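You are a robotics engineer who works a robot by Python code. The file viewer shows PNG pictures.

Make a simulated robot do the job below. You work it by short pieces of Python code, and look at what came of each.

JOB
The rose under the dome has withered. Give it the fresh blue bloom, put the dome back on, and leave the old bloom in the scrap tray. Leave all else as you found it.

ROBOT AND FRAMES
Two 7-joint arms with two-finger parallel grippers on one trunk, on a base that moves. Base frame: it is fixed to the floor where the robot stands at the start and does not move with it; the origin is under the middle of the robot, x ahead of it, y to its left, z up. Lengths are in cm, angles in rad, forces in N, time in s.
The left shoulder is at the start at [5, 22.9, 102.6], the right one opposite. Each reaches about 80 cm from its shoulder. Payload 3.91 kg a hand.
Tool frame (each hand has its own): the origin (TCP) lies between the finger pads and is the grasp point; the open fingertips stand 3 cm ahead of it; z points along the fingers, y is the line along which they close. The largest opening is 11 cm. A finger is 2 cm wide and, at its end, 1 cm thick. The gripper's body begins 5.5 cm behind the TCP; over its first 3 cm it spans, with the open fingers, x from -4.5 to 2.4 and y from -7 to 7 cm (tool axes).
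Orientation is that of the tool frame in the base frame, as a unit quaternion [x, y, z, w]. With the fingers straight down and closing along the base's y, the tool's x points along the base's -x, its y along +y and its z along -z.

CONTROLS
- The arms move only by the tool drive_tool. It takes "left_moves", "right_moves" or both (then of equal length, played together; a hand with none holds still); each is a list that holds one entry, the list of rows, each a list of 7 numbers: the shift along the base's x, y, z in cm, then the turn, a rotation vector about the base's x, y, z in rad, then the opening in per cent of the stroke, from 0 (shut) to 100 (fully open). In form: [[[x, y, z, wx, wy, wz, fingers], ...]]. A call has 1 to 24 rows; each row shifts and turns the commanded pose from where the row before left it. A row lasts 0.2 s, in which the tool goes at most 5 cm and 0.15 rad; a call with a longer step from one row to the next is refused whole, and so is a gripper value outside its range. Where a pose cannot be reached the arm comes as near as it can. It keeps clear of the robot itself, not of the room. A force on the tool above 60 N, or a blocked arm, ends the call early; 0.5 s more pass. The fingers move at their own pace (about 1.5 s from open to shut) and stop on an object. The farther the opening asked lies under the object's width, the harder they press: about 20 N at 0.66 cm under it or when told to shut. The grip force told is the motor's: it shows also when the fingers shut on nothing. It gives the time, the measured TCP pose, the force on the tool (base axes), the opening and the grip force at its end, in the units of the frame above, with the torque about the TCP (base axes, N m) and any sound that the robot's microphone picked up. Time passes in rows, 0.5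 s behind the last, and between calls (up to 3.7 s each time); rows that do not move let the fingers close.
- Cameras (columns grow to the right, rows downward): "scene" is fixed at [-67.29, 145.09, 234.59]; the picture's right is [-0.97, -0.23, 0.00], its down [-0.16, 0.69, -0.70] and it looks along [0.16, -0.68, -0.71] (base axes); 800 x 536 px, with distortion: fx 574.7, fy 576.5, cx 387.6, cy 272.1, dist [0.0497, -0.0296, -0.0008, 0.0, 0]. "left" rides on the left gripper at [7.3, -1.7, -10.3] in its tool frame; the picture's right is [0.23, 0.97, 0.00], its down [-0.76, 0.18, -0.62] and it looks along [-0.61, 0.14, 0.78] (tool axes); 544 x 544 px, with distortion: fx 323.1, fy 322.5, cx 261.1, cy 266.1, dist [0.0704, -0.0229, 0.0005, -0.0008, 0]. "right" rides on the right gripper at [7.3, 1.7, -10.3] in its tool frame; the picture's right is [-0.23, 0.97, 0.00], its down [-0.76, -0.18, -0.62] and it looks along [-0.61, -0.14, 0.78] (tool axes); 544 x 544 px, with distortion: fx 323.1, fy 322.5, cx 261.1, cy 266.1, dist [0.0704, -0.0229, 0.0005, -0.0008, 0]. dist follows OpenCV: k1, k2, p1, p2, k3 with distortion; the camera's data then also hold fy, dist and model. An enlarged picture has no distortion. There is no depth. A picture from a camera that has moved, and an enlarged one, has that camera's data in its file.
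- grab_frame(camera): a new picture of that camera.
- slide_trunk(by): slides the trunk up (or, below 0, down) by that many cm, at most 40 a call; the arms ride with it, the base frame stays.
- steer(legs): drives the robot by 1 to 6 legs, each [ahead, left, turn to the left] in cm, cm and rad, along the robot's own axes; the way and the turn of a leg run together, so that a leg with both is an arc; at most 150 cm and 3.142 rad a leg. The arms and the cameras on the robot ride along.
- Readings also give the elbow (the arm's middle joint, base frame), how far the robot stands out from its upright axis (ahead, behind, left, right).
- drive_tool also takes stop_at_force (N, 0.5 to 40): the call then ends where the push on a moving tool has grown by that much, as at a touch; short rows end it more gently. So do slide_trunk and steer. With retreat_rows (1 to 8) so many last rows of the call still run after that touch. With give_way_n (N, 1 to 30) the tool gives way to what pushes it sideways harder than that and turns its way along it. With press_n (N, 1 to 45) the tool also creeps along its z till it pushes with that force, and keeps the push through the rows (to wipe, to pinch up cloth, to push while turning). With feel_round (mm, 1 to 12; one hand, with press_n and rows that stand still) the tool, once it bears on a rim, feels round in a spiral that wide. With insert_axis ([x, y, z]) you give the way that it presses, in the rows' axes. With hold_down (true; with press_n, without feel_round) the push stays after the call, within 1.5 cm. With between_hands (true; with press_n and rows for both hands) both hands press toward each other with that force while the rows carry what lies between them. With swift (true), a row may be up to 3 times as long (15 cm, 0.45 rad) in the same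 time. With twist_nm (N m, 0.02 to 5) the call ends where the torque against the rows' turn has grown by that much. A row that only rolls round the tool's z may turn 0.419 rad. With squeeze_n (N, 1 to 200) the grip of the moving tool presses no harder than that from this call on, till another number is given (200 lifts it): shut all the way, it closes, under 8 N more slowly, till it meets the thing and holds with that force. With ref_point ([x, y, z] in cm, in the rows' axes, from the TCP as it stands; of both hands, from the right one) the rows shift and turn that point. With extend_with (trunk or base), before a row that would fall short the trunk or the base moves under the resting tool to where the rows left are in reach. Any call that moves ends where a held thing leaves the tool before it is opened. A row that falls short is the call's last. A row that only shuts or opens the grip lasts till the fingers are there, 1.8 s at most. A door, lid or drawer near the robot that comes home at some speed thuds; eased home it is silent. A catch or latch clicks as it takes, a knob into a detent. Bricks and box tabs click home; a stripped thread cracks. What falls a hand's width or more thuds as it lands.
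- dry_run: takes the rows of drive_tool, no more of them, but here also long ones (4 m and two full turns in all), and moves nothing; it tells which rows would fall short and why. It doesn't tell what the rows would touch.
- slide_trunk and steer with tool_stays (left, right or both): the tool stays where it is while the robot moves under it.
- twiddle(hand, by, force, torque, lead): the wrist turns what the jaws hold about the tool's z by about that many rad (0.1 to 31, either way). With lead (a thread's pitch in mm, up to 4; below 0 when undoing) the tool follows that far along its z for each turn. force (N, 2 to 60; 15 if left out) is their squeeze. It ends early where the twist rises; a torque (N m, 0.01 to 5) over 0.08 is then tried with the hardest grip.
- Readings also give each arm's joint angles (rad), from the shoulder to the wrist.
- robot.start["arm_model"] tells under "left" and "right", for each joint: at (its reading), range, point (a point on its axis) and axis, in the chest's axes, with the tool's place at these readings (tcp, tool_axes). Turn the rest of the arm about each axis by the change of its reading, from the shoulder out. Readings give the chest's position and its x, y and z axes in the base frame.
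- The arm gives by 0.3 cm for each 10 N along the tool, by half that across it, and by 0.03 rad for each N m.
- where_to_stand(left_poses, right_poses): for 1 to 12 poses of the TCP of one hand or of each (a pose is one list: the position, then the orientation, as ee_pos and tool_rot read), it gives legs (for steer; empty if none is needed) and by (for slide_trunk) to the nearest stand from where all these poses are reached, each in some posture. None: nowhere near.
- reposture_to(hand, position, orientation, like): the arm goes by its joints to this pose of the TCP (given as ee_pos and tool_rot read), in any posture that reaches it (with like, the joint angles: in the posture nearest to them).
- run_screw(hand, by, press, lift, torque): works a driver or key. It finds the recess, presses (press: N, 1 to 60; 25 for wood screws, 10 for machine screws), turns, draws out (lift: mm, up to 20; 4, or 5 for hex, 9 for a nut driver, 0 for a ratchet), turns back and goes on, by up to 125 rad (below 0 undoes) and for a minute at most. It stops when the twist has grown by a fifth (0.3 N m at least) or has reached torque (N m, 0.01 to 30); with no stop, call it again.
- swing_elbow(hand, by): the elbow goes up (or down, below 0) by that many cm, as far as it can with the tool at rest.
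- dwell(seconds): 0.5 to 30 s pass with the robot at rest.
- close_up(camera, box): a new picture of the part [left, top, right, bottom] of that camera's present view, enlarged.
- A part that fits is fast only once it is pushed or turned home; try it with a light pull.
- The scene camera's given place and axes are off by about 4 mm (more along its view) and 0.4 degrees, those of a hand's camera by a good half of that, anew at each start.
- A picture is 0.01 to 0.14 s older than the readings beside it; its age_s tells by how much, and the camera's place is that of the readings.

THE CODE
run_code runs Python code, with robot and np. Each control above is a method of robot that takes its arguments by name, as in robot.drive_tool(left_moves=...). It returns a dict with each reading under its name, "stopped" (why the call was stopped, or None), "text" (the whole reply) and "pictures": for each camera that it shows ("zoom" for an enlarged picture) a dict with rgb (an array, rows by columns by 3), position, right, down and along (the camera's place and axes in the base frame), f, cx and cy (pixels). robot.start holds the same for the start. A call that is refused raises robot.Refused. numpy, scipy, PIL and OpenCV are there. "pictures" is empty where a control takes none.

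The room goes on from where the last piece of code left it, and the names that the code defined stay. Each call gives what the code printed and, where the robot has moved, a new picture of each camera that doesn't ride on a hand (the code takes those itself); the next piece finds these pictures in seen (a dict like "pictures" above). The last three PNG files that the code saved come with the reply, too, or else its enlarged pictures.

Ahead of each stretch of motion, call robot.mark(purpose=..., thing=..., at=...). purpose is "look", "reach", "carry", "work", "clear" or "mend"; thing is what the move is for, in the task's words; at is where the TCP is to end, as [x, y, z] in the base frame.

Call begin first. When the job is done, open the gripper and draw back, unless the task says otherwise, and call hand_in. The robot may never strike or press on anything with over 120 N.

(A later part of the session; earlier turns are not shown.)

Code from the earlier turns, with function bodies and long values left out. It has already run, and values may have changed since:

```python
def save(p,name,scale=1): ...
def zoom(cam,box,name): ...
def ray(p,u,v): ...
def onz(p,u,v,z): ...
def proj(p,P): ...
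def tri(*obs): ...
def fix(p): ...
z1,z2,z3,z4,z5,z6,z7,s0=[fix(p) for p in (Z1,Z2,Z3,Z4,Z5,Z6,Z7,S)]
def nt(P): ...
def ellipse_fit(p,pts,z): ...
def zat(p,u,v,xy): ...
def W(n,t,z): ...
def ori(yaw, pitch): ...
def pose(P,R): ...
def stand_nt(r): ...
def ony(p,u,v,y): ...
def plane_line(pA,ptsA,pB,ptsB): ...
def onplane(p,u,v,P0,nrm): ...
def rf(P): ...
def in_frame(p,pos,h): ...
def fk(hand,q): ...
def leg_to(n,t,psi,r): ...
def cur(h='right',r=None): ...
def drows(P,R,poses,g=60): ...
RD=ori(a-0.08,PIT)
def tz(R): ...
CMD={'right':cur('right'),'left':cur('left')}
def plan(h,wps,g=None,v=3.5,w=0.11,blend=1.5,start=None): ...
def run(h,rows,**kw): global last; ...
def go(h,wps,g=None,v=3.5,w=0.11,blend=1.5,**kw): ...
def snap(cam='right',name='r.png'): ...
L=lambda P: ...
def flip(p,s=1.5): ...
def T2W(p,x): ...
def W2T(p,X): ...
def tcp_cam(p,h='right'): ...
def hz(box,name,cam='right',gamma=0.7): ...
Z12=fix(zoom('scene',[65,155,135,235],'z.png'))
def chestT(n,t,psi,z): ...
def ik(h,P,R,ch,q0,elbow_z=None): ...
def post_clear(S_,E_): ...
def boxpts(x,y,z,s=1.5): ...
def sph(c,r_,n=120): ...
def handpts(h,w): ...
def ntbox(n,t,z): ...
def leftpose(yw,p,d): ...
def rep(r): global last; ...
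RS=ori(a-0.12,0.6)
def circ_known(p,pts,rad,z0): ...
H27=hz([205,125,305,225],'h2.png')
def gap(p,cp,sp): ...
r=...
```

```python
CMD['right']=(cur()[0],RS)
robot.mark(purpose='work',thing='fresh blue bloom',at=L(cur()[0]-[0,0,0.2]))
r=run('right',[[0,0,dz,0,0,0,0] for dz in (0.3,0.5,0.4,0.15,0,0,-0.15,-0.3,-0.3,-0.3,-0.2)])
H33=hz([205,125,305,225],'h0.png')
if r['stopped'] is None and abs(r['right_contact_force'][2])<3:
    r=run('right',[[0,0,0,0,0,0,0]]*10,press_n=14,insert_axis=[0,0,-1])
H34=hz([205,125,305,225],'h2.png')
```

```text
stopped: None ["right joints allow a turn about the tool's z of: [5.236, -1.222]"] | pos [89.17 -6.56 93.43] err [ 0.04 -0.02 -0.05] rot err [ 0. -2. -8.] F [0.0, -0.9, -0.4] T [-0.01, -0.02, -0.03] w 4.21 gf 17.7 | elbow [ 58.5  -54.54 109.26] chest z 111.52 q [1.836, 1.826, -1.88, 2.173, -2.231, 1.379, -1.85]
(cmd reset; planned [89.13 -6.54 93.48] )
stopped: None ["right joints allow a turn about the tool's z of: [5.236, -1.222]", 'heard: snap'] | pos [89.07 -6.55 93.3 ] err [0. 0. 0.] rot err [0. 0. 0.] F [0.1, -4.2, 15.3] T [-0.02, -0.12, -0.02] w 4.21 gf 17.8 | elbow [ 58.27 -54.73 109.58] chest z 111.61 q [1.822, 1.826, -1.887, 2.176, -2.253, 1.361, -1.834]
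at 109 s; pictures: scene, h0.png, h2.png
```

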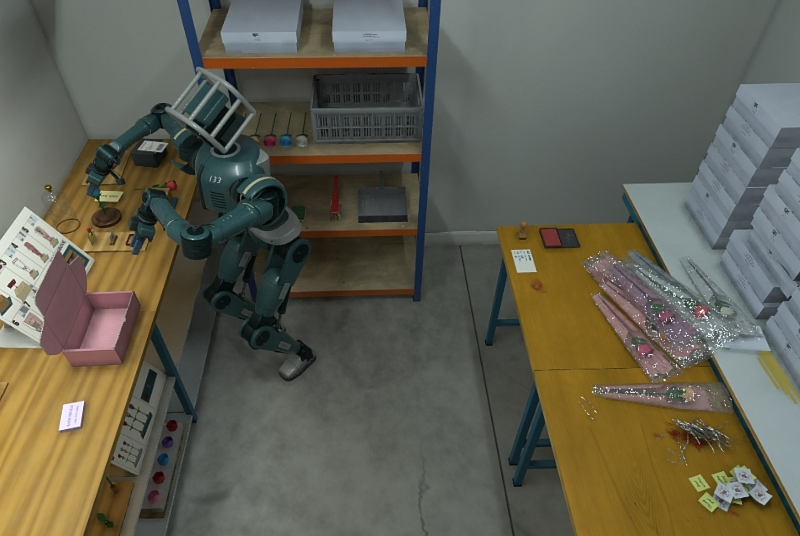

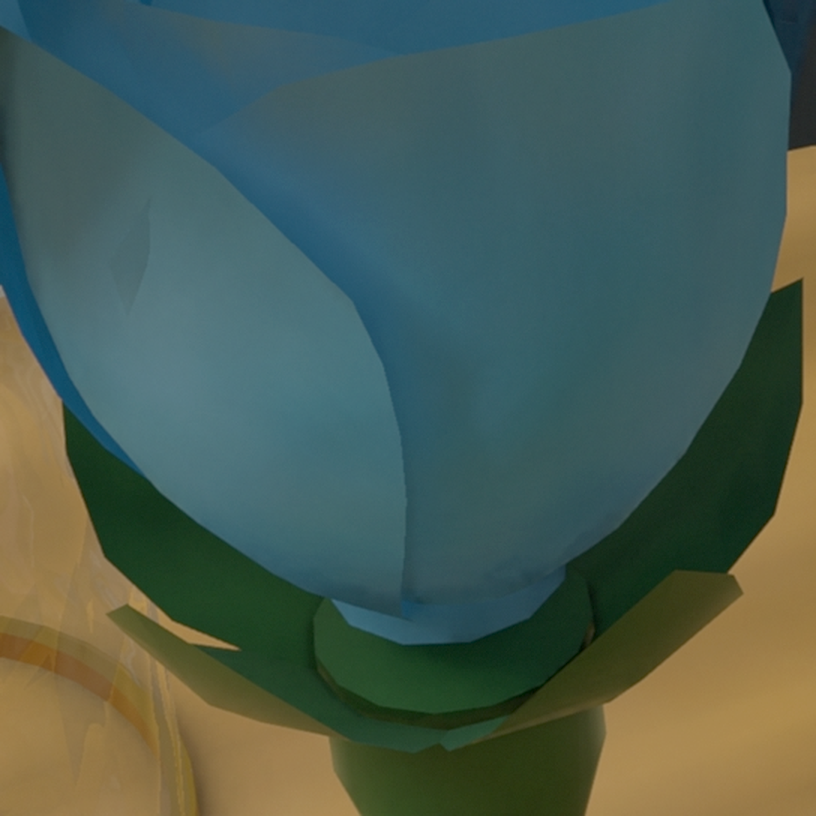

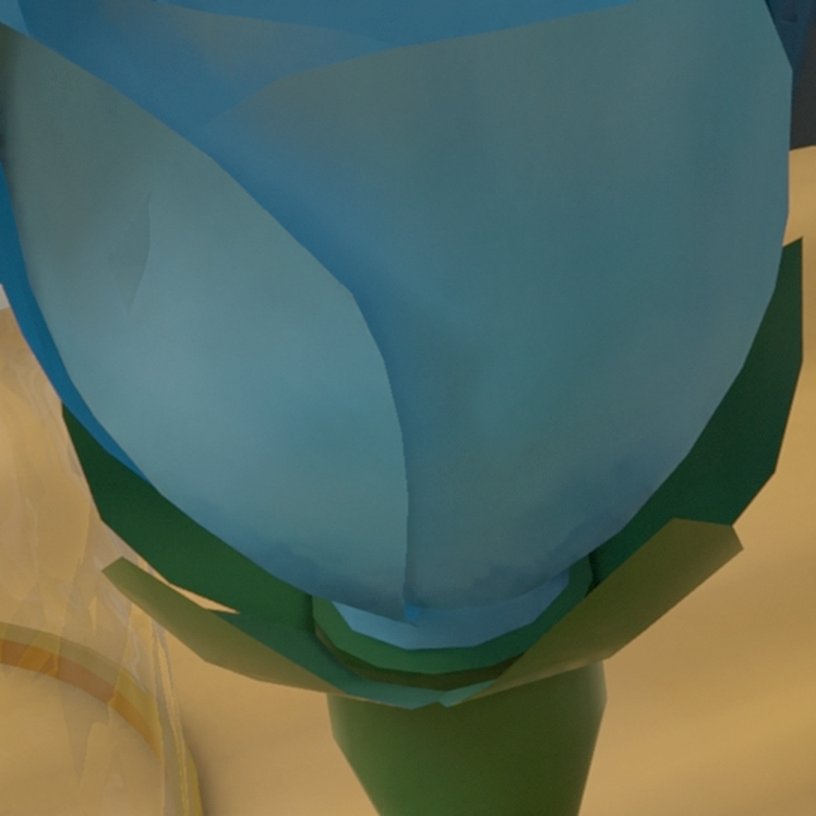

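```python
r=run('right',[[0,0,0.22,0,0,0,0]]*3+[[0,0,0,0,0,0,0]]*5)
for i in range(4):
    fz=r['right_contact_force'][2]
    if fz<-0.55 or 'pop' in r['text']: break
    dz=float(np.clip((fz+0.7)/30,0.025,0.12))
    r=run('right',[[0,0,dz/2,0,0,0,0]]*2+[[0,0,0,0,0,0,0]]*5); print(dz)
H35=hz([205,125,305,225],'h2.png')
```

```text
stopped: None ["right joints allow a turn about the tool's z of: [5.236, -1.222]"] | pos [89.09 -6.56 93.31] err [ 0.02 -0.01 -0.65] rot err [-1. 12.  0.] F [1.2, 0.2, 1.8] T [0.07, -0.06, 0.0] w 4.21 gf 17.0 | elbow [ 58.27 -54.73 109.58] chest z 111.56 q [1.819, 1.826, -1.876, 2.175, -2.238, 1.367, -1.841]
stopped: None ["right joints allow a turn about the tool's z of: [5.236, -1.222]"] | pos [89.09 -6.56 93.31] err [ 0.02 -0.01 -0.73] rot err [ 1. 13.  1.] F [0.3, -0.5, -0.6] T [0.14, 0.0, -0.02] w 4.21 gf 17.3 | elbow [ 58.27 -54.73 109.58] chest z 111.56 q [1.819, 1.826, -1.874, 2.175, -2.234, 1.367, -1.841]
0.08333333333333333
at 113 s; pictures: scene, h2.png
```

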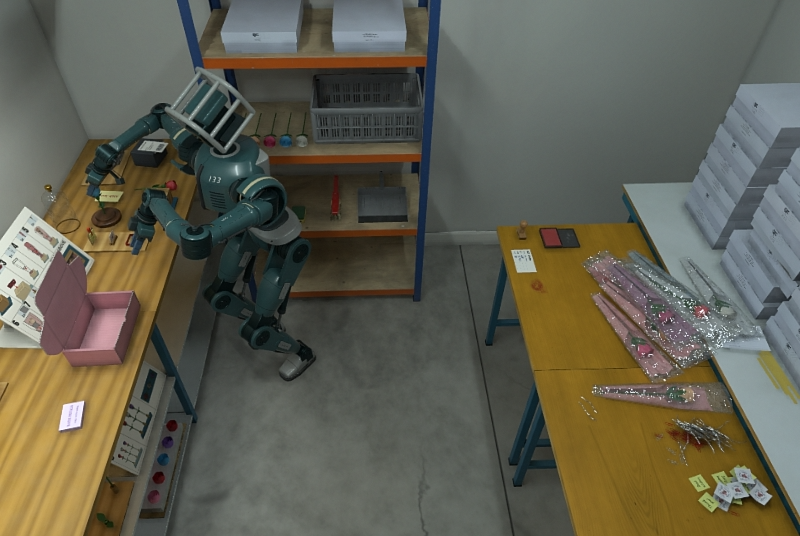

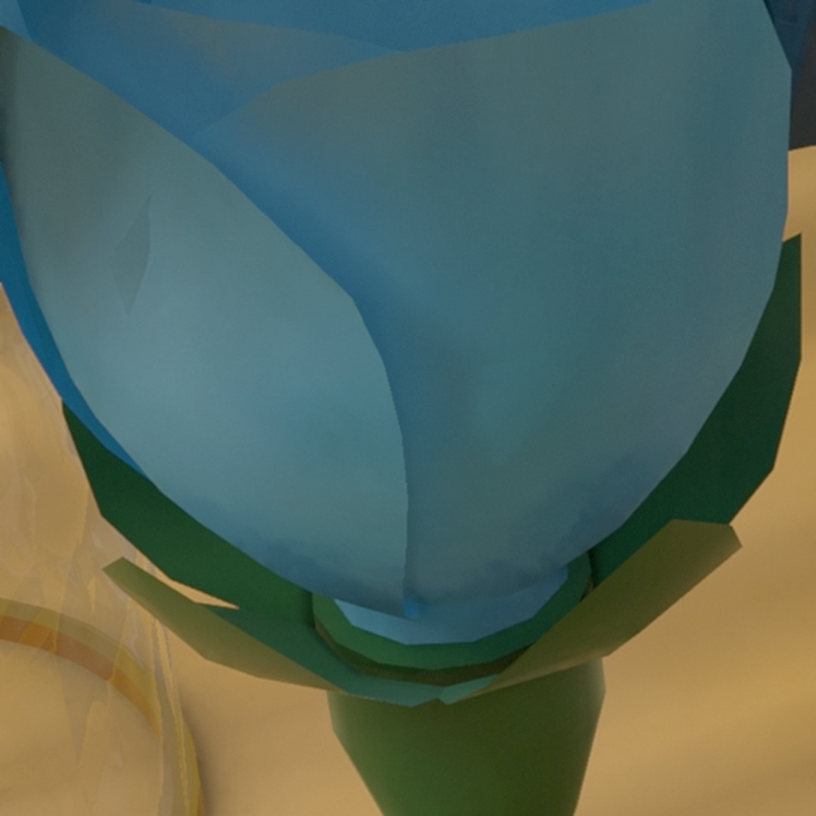

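```python
robot.mark(purpose='clear',thing='fresh blue bloom',at=L(cur()[0]+[0,0,5]))
r=run('right',[[0,0,0,0,0,0,52]])
CMD['right']=(cur()[0],RS)
H36=hz([205,125,305,225],'h0.png')
if 'pop' not in r['text']:
    GK2=np.array([101.12,1.33,97.85])
    robot.mark(purpose='reach',thing='dome',at=L(GK2))
    r=go('right',[(CMD['right'][0]+[0,0,5.5],RS),(GK2-4*tz(RD),RD)],v=2.6,blend=2)
    H37=hz([180,130,360,310],'h1.png')
Z31=fix(zoom('scene',[50,160,130,240],'z.png'))
```

```text
stopped: None ["right joints allow a turn about the tool's z of: [5.236, -1.222]"] | pos [89.1  -6.56 93.32] err [ 0.03 -0.01 -0.72] rot err [ 1. 13.  1.] F [0.6, 0.1, 0.1] T [0.01, 0.02, 0.03] w 5.71 gf 0.0 | elbow [ 58.27 -54.73 109.58] chest z 111.56 q [1.819, 1.826, -1.874, 2.175, -2.234, 1.365, -1.841]
stopped: None ["right joints allow a turn about the tool's z of: [5.061, -0.873]"] | pos [ 98.96   0.9  101.04] err [ 0.06 -0.   -0.11] rot err [ 3.  3. -2.] F [-0.4, 0.0, -0.6] T [0.01, 0.01, 0.01] w 5.71 gf 0.0 | elbow [ 65.79 -47.94 112.69] chest z 111.56 q [1.819, 1.477, -1.677, 1.681, -2.044, 1.398, -2.096]
z.png (538, 800, 3) 3904.6 2397.6 750.8
at 115 s; pictures: scene, h0.png, h1.png, z.png
```

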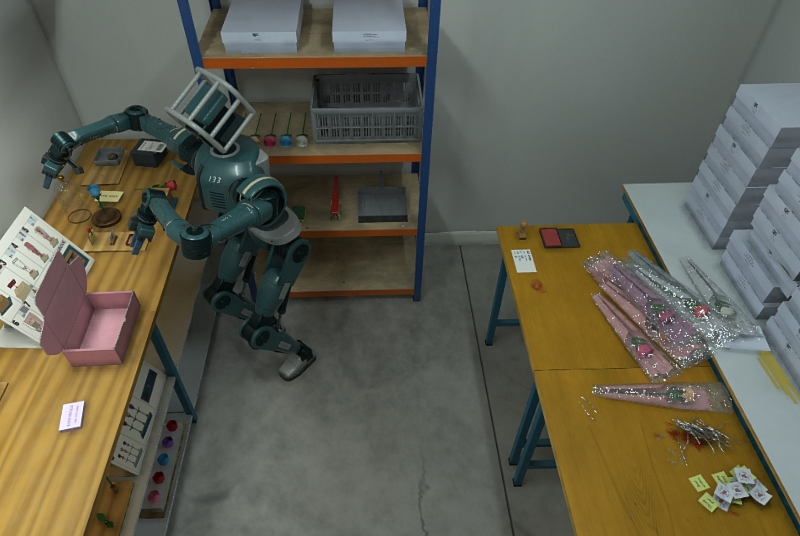

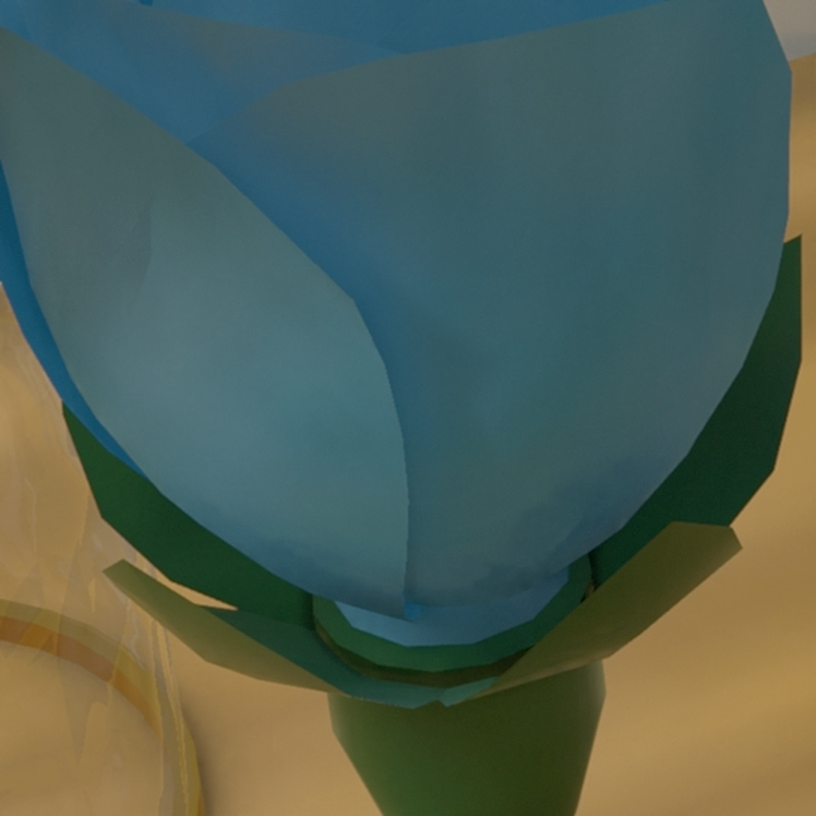

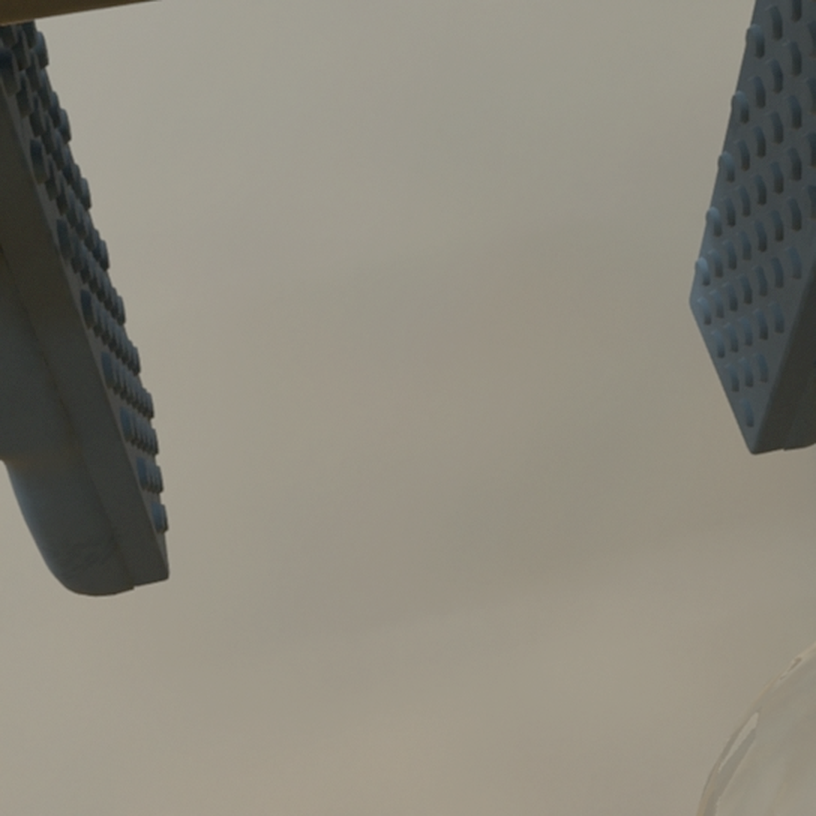

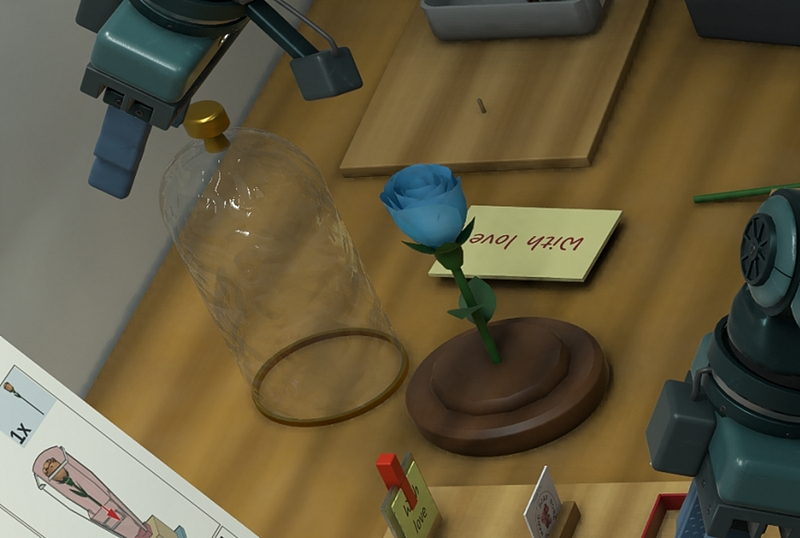

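```python
print(r['text'])
R13=snap()
k0=onz(Z31,207,119,96.05); print(k0,nt(k0)); u,v=proj(R13,k0); print(u,v)
H38=hz([u-70,v-90,u+70,v+50],'h1.png')
Z32=fix(zoom('scene',[50,130,190,270],'z.png'))
```

```text
clock: 115.5
left_ee_pos: [49.44, 25.5, 100.04]
left_tool_rot: [-0.313, 0.906, 0.093, 0.27]
left_contact_force: [0.0, 0.4, 0.4]
left_torque: [-0.01, 0.02, 0.02]
left_grip_width: 2.88
left_grip_force: 0.0
left_joint angles: [1.796, 0.332, -1.625, 2.065, -1.95, 1.389, -1.696]
left_elbow: [17.37, 36.75, 118.07]
right_ee_pos: [98.96, 0.9, 101.04]
right_tool_rot: [-0.089, 0.951, 0.029, 0.293]
right_contact_force: [-0.4, 0.0, -0.6]
right_torque: [0.01, 0.01, 0.01]
right_grip_width: 5.71
right_grip_force: 0.0
right_joint angles: [1.819, 1.477, -1.677, 1.681, -2.044, 1.398, -2.096]
right_elbow: [76.19, -28.66, 112.69]
right joints allow a turn about the tool's z of: [5.061, -0.873]
trunk travel left (down, up): [-33.6, 16.7]
robot x, y, heading: [25.59, -8.82, 1.019]
stands out: [51.0, 29.5, 36.4, 61.7]
chest position: [25.7, -8.55, 111.56]
chest axes: [[0.526, 0.8505, -0.0001], [-0.8505, 0.526, 0.0], [0.0001, 0.0001, 1.0]]
[101.62  -5.61  96.05] [ 96.44 -32.51  96.05]
124.30253251397787 196.66004208803184
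z.png (538, 800, 3) 2229.8 1426.5 544.8
at 115 s; pictures: r.png, h1.png, z.png
```

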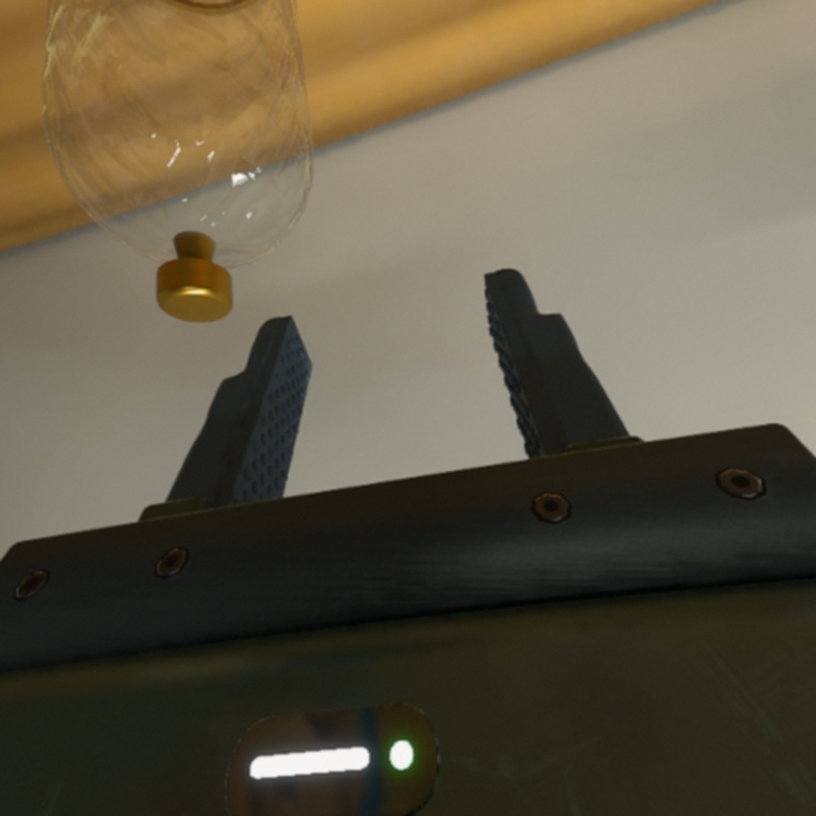

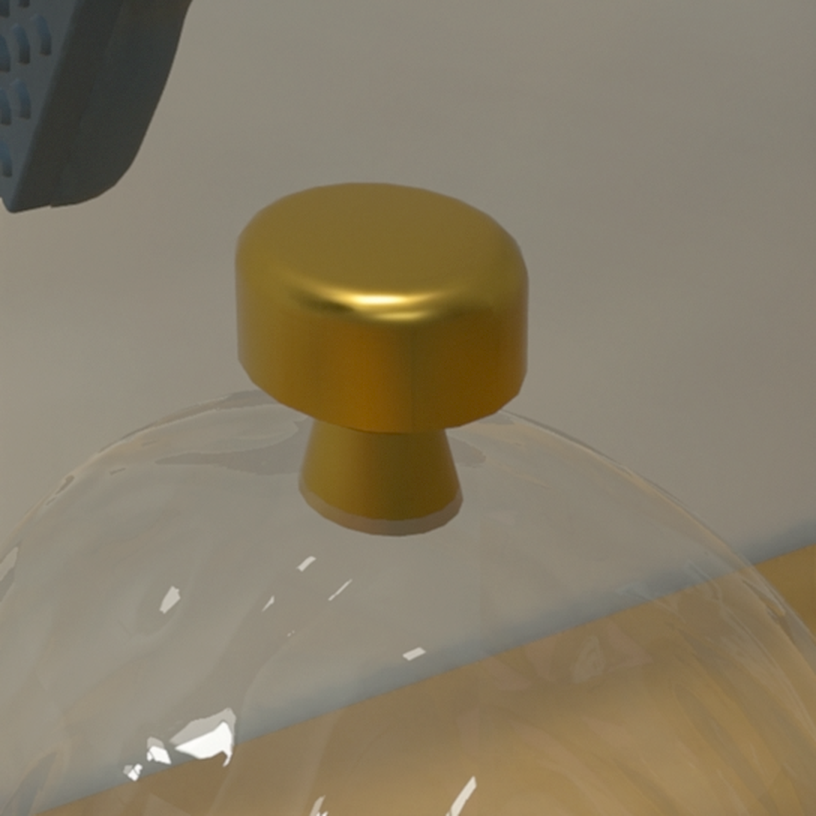

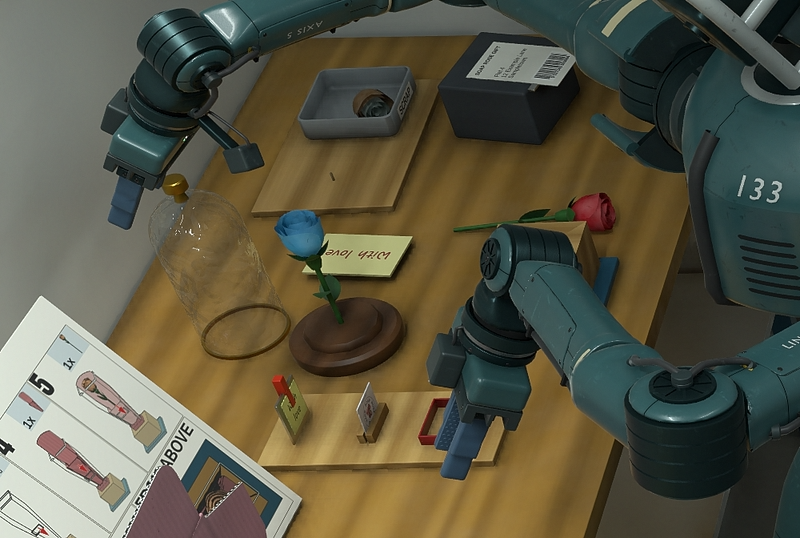

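```python
K2,res=tri((H38,382,305),(Z31,207,119)); print(K2,res,tri((H38,381,488),(Z31,217,146)))
print('ring',ellipse_fit(Z31,[(252,398),(268,419),(305,426),(350,416),(390,393),(409,362)],76.3))
d=K2-T2W(H38,[-0.05,0,2.0]); print(d)
G2=CMD['right'][0]+d
robot.mark(purpose='reach',thing='dome',at=L(G2))
r=go('right',[(G2-4.8*tz(RD),RD),(G2,RD)],g=44,v=2.0,blend=0.8)
H39=hz([180,130,360,310],'h1.png'); Z33=fix(zoom('scene',[50,160,130,240],'z.png'))
```

```text
[101.11  -5.17  96.35] [0.0972716690020626, 0.09727166900207868] (array([101.38,  -5.22,  94.32]), [0.09940588047413988, 0.09940588047413743])
ring (array([101.86,  -5.49]), np.float64(4.5872077290486315), np.float64(0.055042870252981935))
[ 1.31 -6.23 -3.09]
stopped: None ["right joints allow a turn about the tool's z of: [5.061, -0.698]"] | pos [100.28  -5.23  98.03] err [ 0.07  0.1  -0.03] rot err [ 3. -1. -3.] F [-0.7, 0.6, 1.0] T [-0.03, 0.02, 0.05] w 4.8 gf 0.2 | elbow [ 62.31 -51.27 111.46] chest z 111.56 q [1.756, 1.646, -1.679, 1.714, -2.051, 1.276, -2.19]
z.png (538, 800, 3) 3904.6 2397.6 750.8
at 117 s; pictures: scene, h1.png, z.png
```

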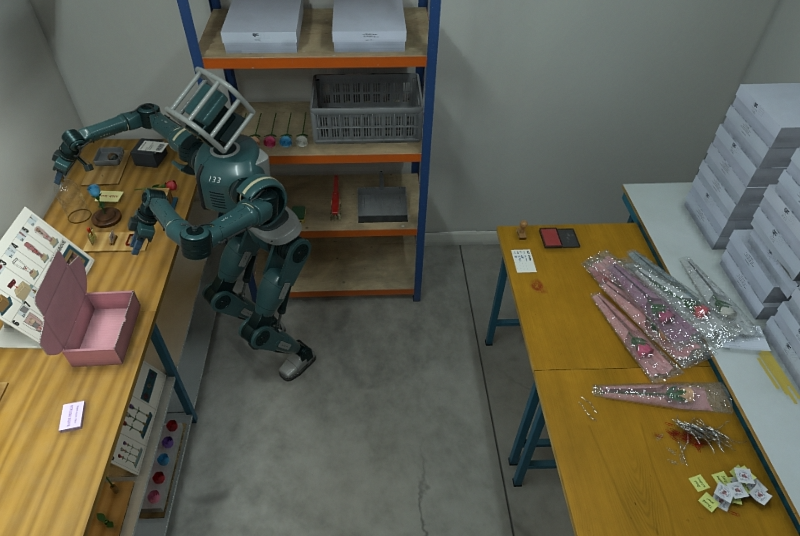

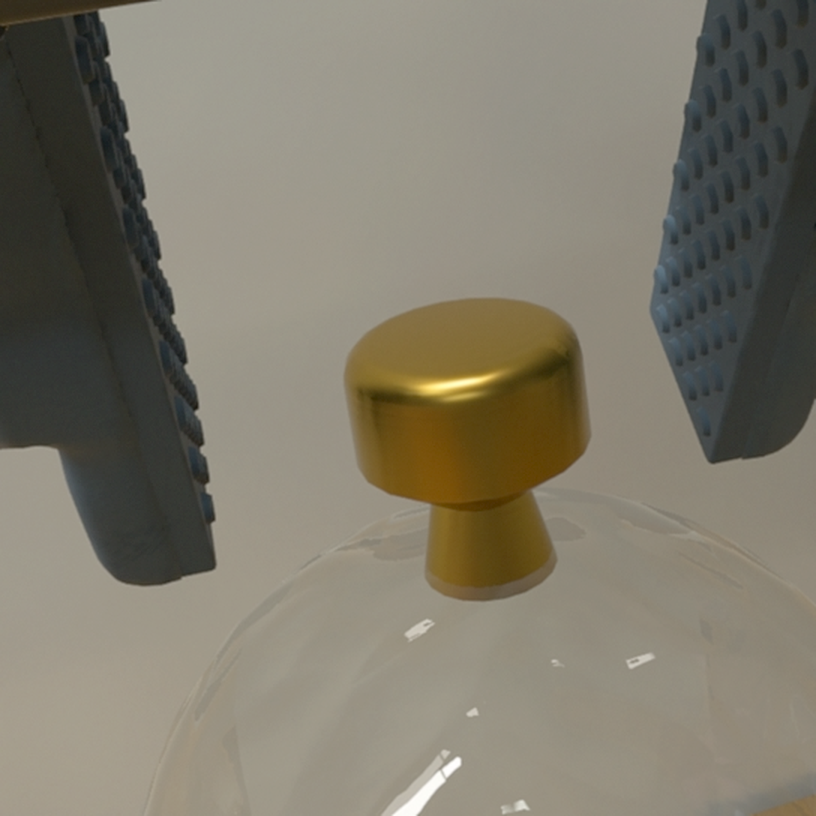

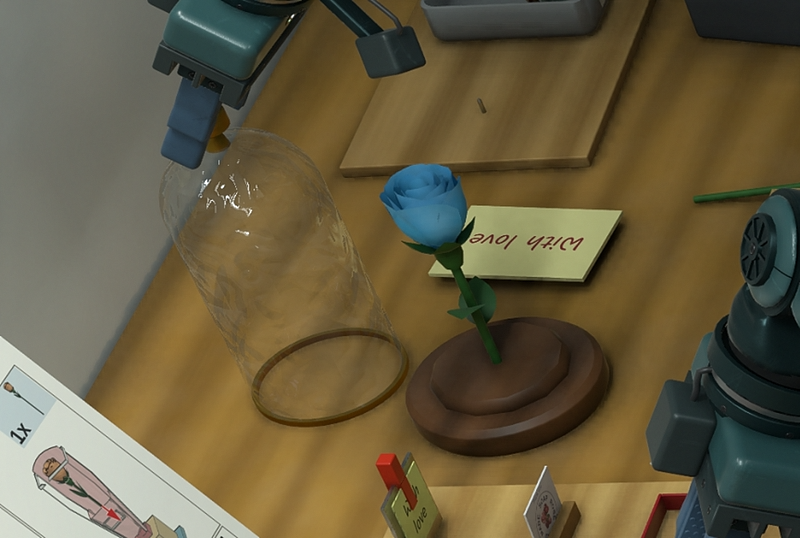

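```python
d=RD.apply([0,-0.18,0])
r=run('right',[[*L(d),0,0,0,36],[0,0,0,0,0,0,0]],squeeze_n=25)
H40=hz([180,130,360,310],'h1.png')
FIN=np.array([88.47,-6.72,99.86])
robot.mark(purpose='carry',thing='dome',at=L(FIN))
if 2.1<r['right_grip_width']<2.5:
    P0=CMD['right'][0]
    rows=plan('right',[(P0+[0,0,20.3],RD),(FIN+[0,0,18.3],RD),(FIN+[0,0,16.2],RD)],v=2.6,blend=1.5)
    txt=robot.dry_run(right_moves=[rows])['text']; print(len(rows),txt)
    if txt.startswith('every'): r=run('right',rows); rep(r)
R14=snap(); Z34=fix(zoom('scene',[40,120,140,235],'z.png'))
```

```text
stopped: None ["right joints allow a turn about the tool's z of: [5.061, -0.698]"] | pos [100.12  -5.51  97.95] err [-0.12 -0.01 -0.11] rot err [3. 1. 2.] F [-0.5, 0.4, -0.9] T [-0.02, -0.03, -0.02] w 2.31 gf 19.9 | elbow [ 62.22 -51.63 111.49] chest z 111.56 q [1.756, 1.653, -1.677, 1.716, -2.049, 1.276, -2.196]
16 every row is in reach
stopped: None ["right joints allow a turn about the tool's z of: [5.061, -0.698]"] | pos [ 88.45  -6.71 115.96] err [-0.02  0.01 -0.1 ] rot err [ 2.  2. -1.] F [0.5, 0.2, -2.1] T [-0.02, 0.02, 0.03] w 2.3 gf 20.0 | elbow [ 63.26 -50.52 112.57] chest z 111.56 q [1.972, 1.592, -1.243, 1.974, -1.881, 1.979, -2.155]
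None chest [ 22.5  -15.11 111.56] psi 0.747 R [88.45, -6.71, 115.96] [0.5, 0.2, -2.1] sh [ 41.73 -28.51 111.56] elbow [ 63.26 -50.52 112.57] post 14.4 [1.972, 1.592, -1.243, 1.974, -1.881, 1.979, -2.155] L [ 54.45  11.39 100.03]
z.png (538, 800, 3) 2721.1 1791.1 709.3
at 122 s; pictures: scene, h1.png, r.png, z.png
```

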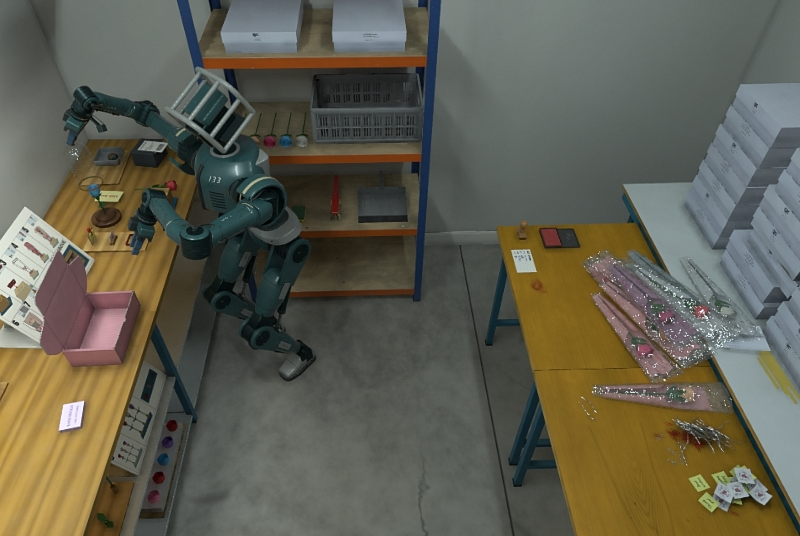

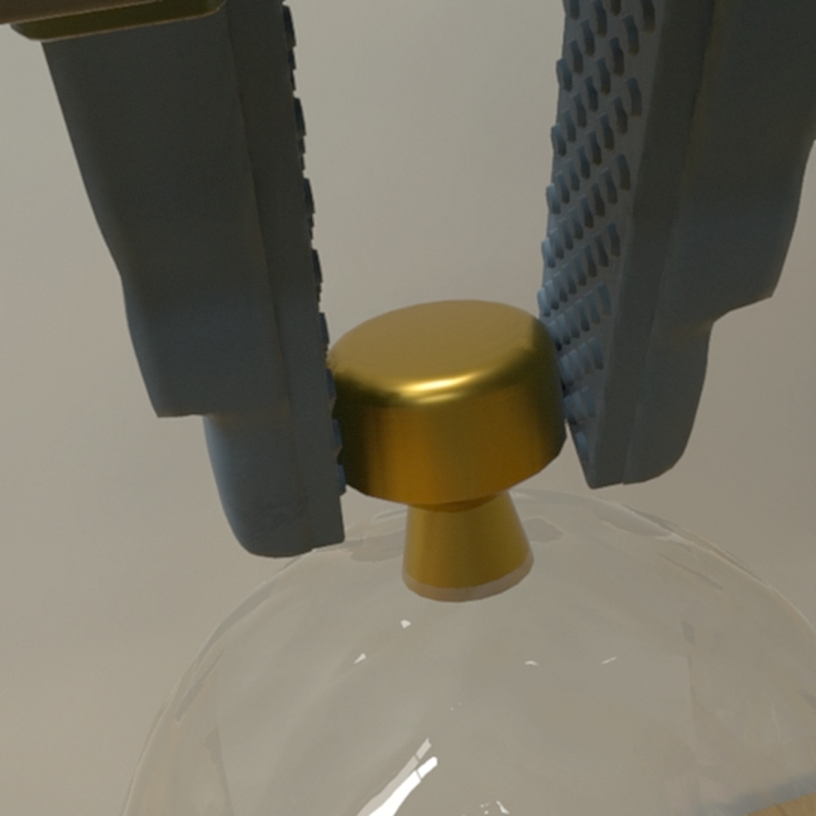

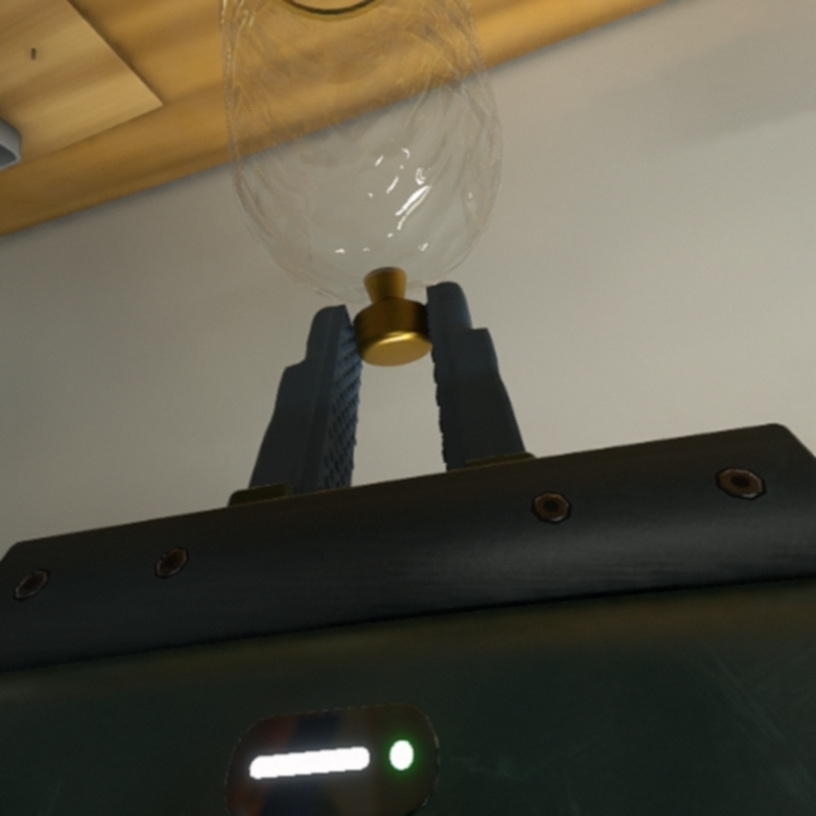

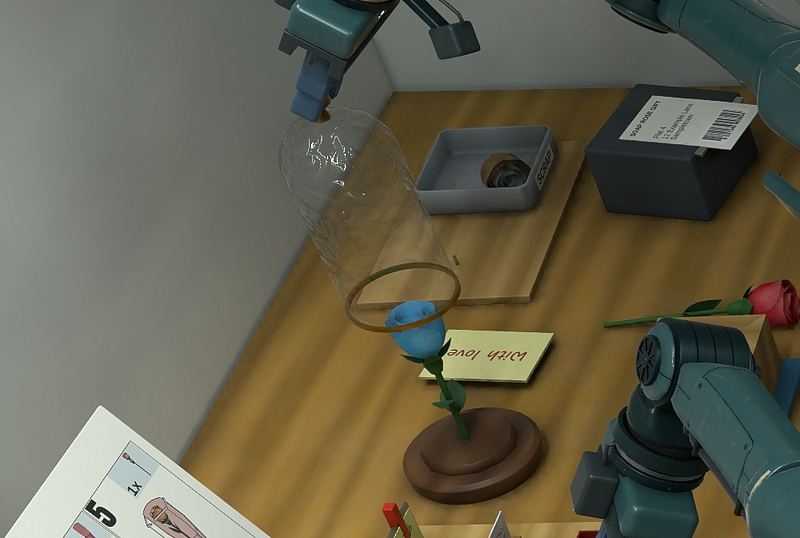

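```python
ring0=onz(z2,404.5,358.5,78.45); ring1=onz(Z34,403,297,78.45+16.1); foot0=onz(z2,398,350,79.1); foot1=onz(Z34,466,437,79.1)
print(ring0,ring1,foot0,foot1)
e=(ring0+foot1-foot0-ring1)[:2]; print('error',e)
if np.linalg.norm(e)<0.9:
    r=go('right',[(FIN+[0,0,3.0],RD)],v=2.2)
Z35=fix(zoom('scene',[65,155,135,235],'z.png')); R15=snap()
```

```text
[89.8  -6.73 78.45] [89.71 -6.51 94.55] [89.82 -6.6  79.1 ] [89.88 -6.59 79.1 ]
error [ 0.15 -0.21]
stopped: None ["right joints allow a turn about the tool's z of: [5.061, -1.047]"] | pos [ 88.49  -6.73 102.82] err [ 0.02 -0.01 -0.04] rot err [3. 1. 2.] F [-0.3, 0.0, -1.6] T [-0.06, -0.01, 0.01] w 2.3 gf 19.8 | elbow [ 58.37 -54.29 110.44] chest z 111.6 q [1.798, 1.812, -1.51, 2.175, -2.007, 1.587, -2.016]
z.png (538, 800, 3) 3908.6 2333.5 784.9
at 124 s; pictures: scene, z.png, r.png
```

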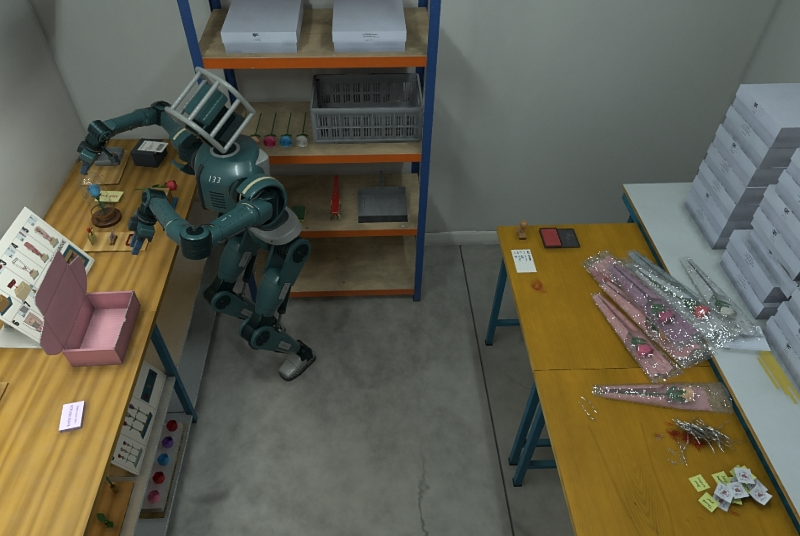

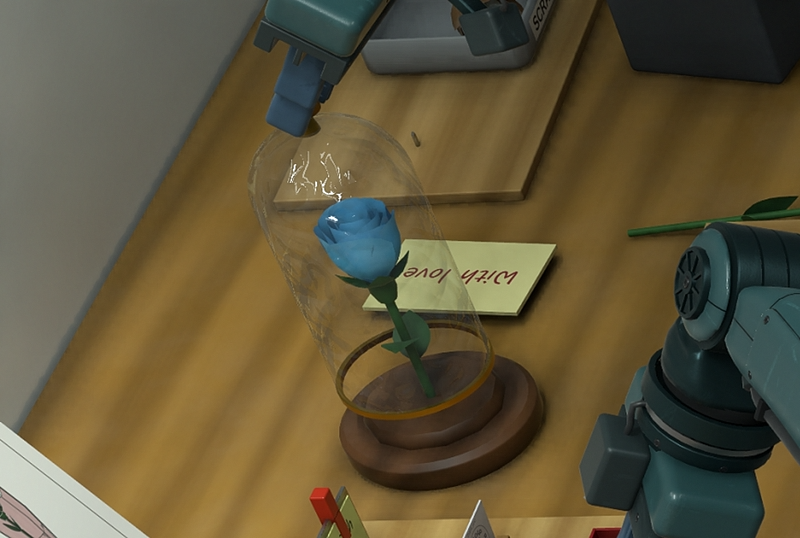

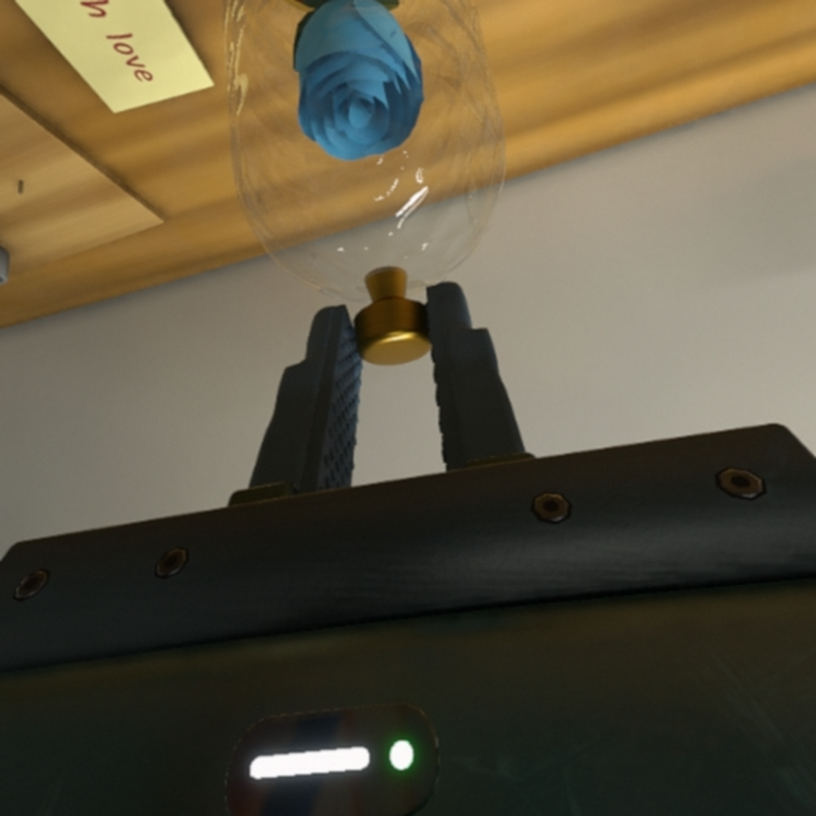

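```python
want=onz(Z12,437,400.5,78.45)+onz(Z35,441.5,420.5,77.2)-onz(Z12,443,419,77.2); have=onz(Z35,415,369.5,78.45+2.93)
e=np.clip((want-have)[:2],-0.35,0.35); print(want,have,e)
rows=[[e[0]/3,e[1]/3,-0.4,0,0,0,0]]*3+[[0,0,-0.25,0,0,0,0]]*5+[[0,0,-0.12,0,0,0,0]]*9
r=run('right',[[float(x) for x in row] for row in rows],stop_at_force=3)
Z36=fix(zoom('scene',[70,172,140,236],'z.png'))
```

```text
[89.77 -6.61 78.45] [89.77 -6.19 81.38] [ 0.01 -0.35]
(cmd reset; planned [88.48 -7.07 99.33] )
stopped: stopped in row 13 (right hand): the force on the tool changed by as much as was asked; the commanded pose now lies on the row's line, as far along as the tool got ["right joints allow a turn about the tool's z of: [5.061, -1.047]", "stopped in row 13 (right hand): the force on the tool changed by as much as was asked; the commanded pose now lies on the row's line, as far along as the tool got"] | pos [88.36 -7.19 99.95] err [0. 0. 0.] rot err [0. 0. 0.] F [-0.3, 0.1, 0.2] T [0.04, 0.01, 0.01] w 2.29 gf 20.6 | elbow [ 57.79 -55.01 110.34] chest z 111.59 q [1.744, 1.847, -1.56, 2.201, -2.056, 1.499, -1.983]
z.png (538, 800, 3) 4877.0 2771.9 837.9
at 127 s; pictures: scene, z.png
```

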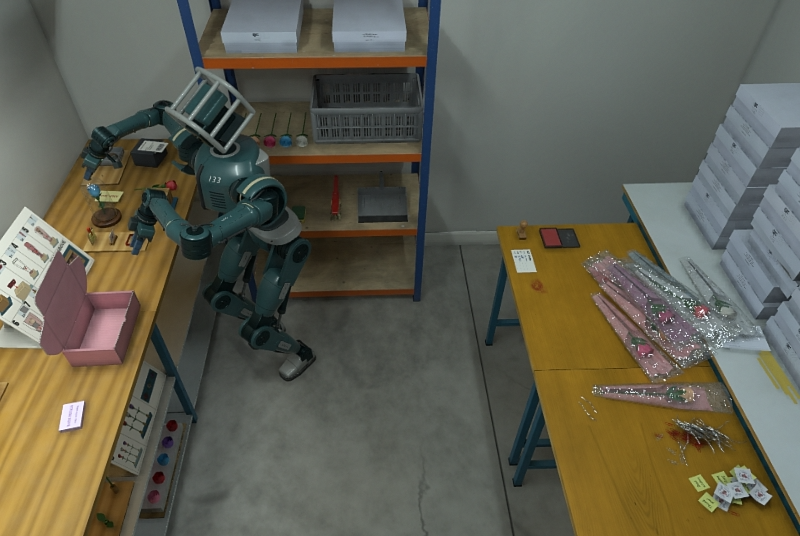

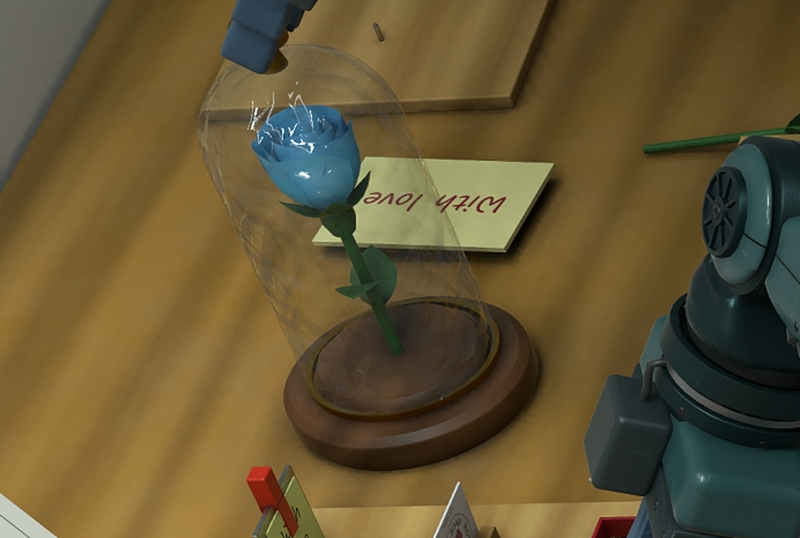

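```python
END=CMD['right'][0]+W(-5,4,12)
robot.mark(purpose='clear',thing='dome',at=L(END))
r=run('right',[[0,0,0,0,0,0,50]])
r=go('right',[(CMD['right'][0]-4*tz(RD),RD),(END,RD)],g=90,v=2.8); rep(r)
R16=snap(); Z37=fix(zoom('scene',[70,172,140,236],'z.png')); Z38=fix(zoom('scene',[50,130,190,270],'z1.png'))
```

```text
stopped: None ["right joints allow a turn about the tool's z of: [5.061, -1.047]"] | pos [ 88.52  -7.03 100.1 ] err [0.16 0.16 0.15] rot err [0. 0. 0.] F [0.1, 0.8, 0.2] T [-0.04, -0.01, 0.02] w 5.47 gf 0.0 | elbow [ 57.79 -55.01 110.34] chest z 111.59 q [1.744, 1.845, -1.56, 2.196, -2.056, 1.497, -1.984]
stopped: None ["right joints allow a turn about the tool's z of: [4.887, -1.047]"] | pos [ 82.45  -4.48 111.98] err [-0.02  0.19  0.03] rot err [ 2. -3. -7.] F [0.7, 0.8, 0.4] T [0.0, -0.03, -0.01] w 9.87 gf 0.1 | elbow [ 63.   -50.69 112.68] chest z 111.59 q [1.866, 1.611, -1.218, 2.224, -1.815, 1.972, -1.888]
None chest [ 22.49 -15.1  111.59] psi 0.747 R [82.45, -4.48, 111.98] [0.7, 0.8, 0.4] sh [ 41.72 -28.5  111.59] elbow [ 63.   -50.69 112.68] post 14.3 [1.866, 1.611, -1.218, 2.224, -1.815, 1.972, -1.888] L [ 54.44  11.39 100.04]
z.png (538, 800, 3) 4877.0 2771.9 837.9
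z1.png (538, 800, 3) 2229.8 1426.5 544.8
at 130 s; pictures: scene, r.png, z.png, z1.png
```

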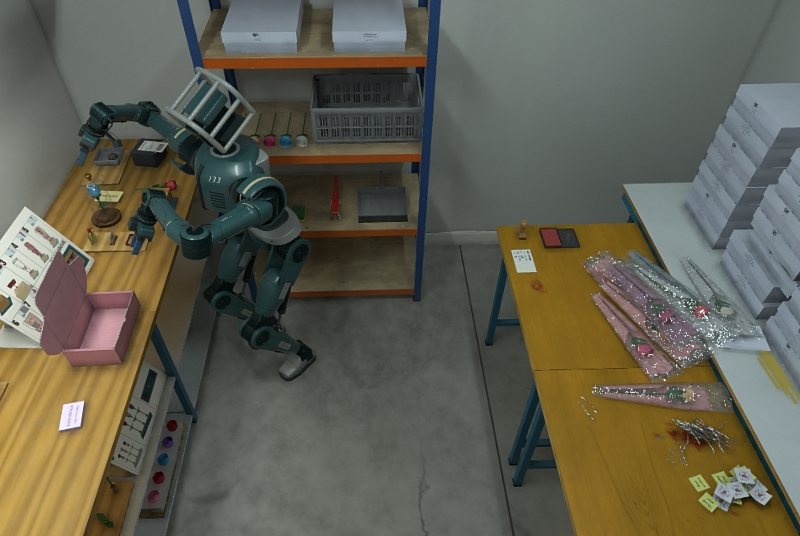

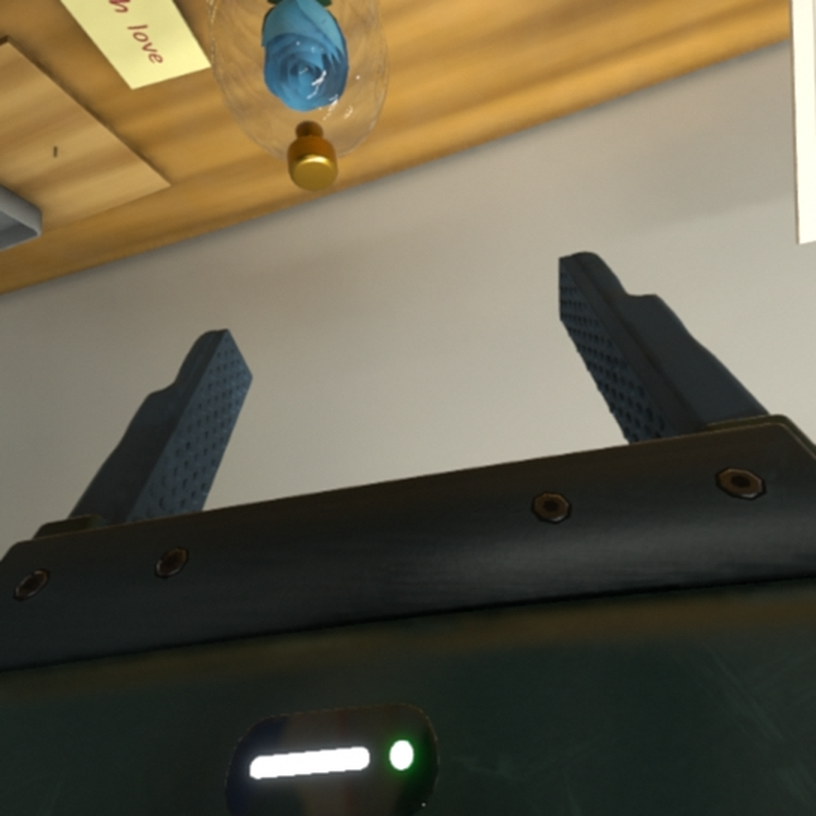

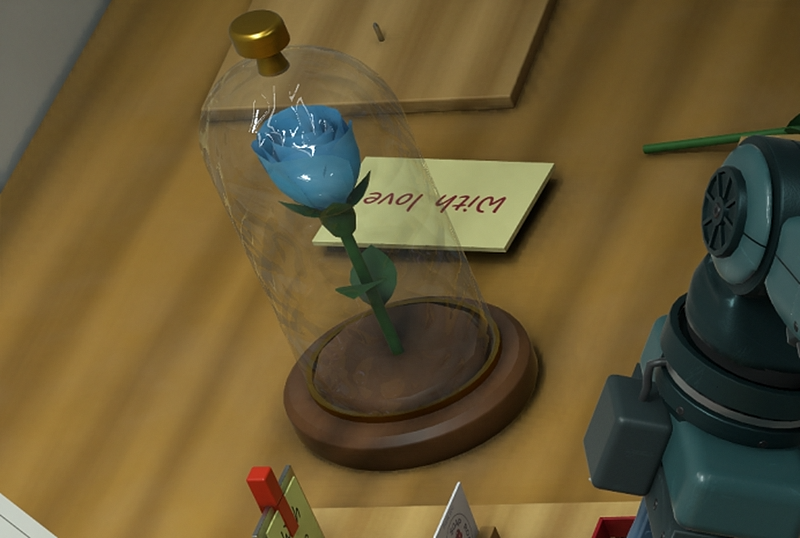

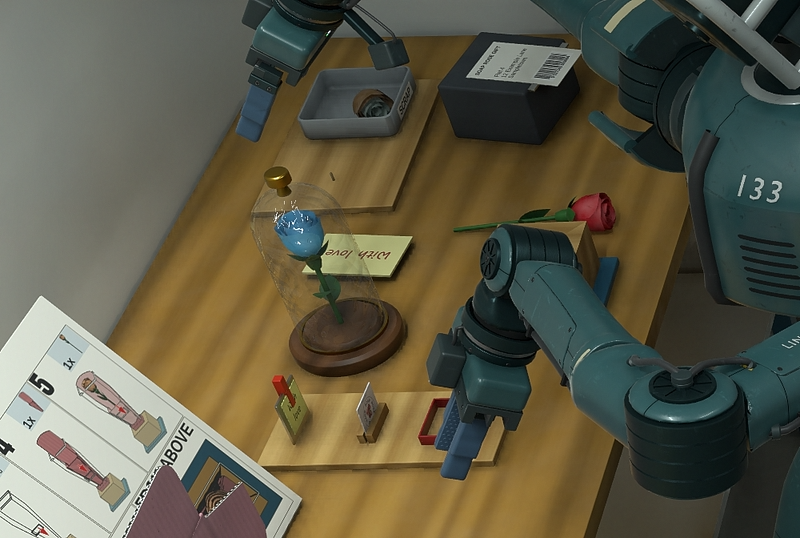

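Request:
hand_in()

```text
Handed in.
```

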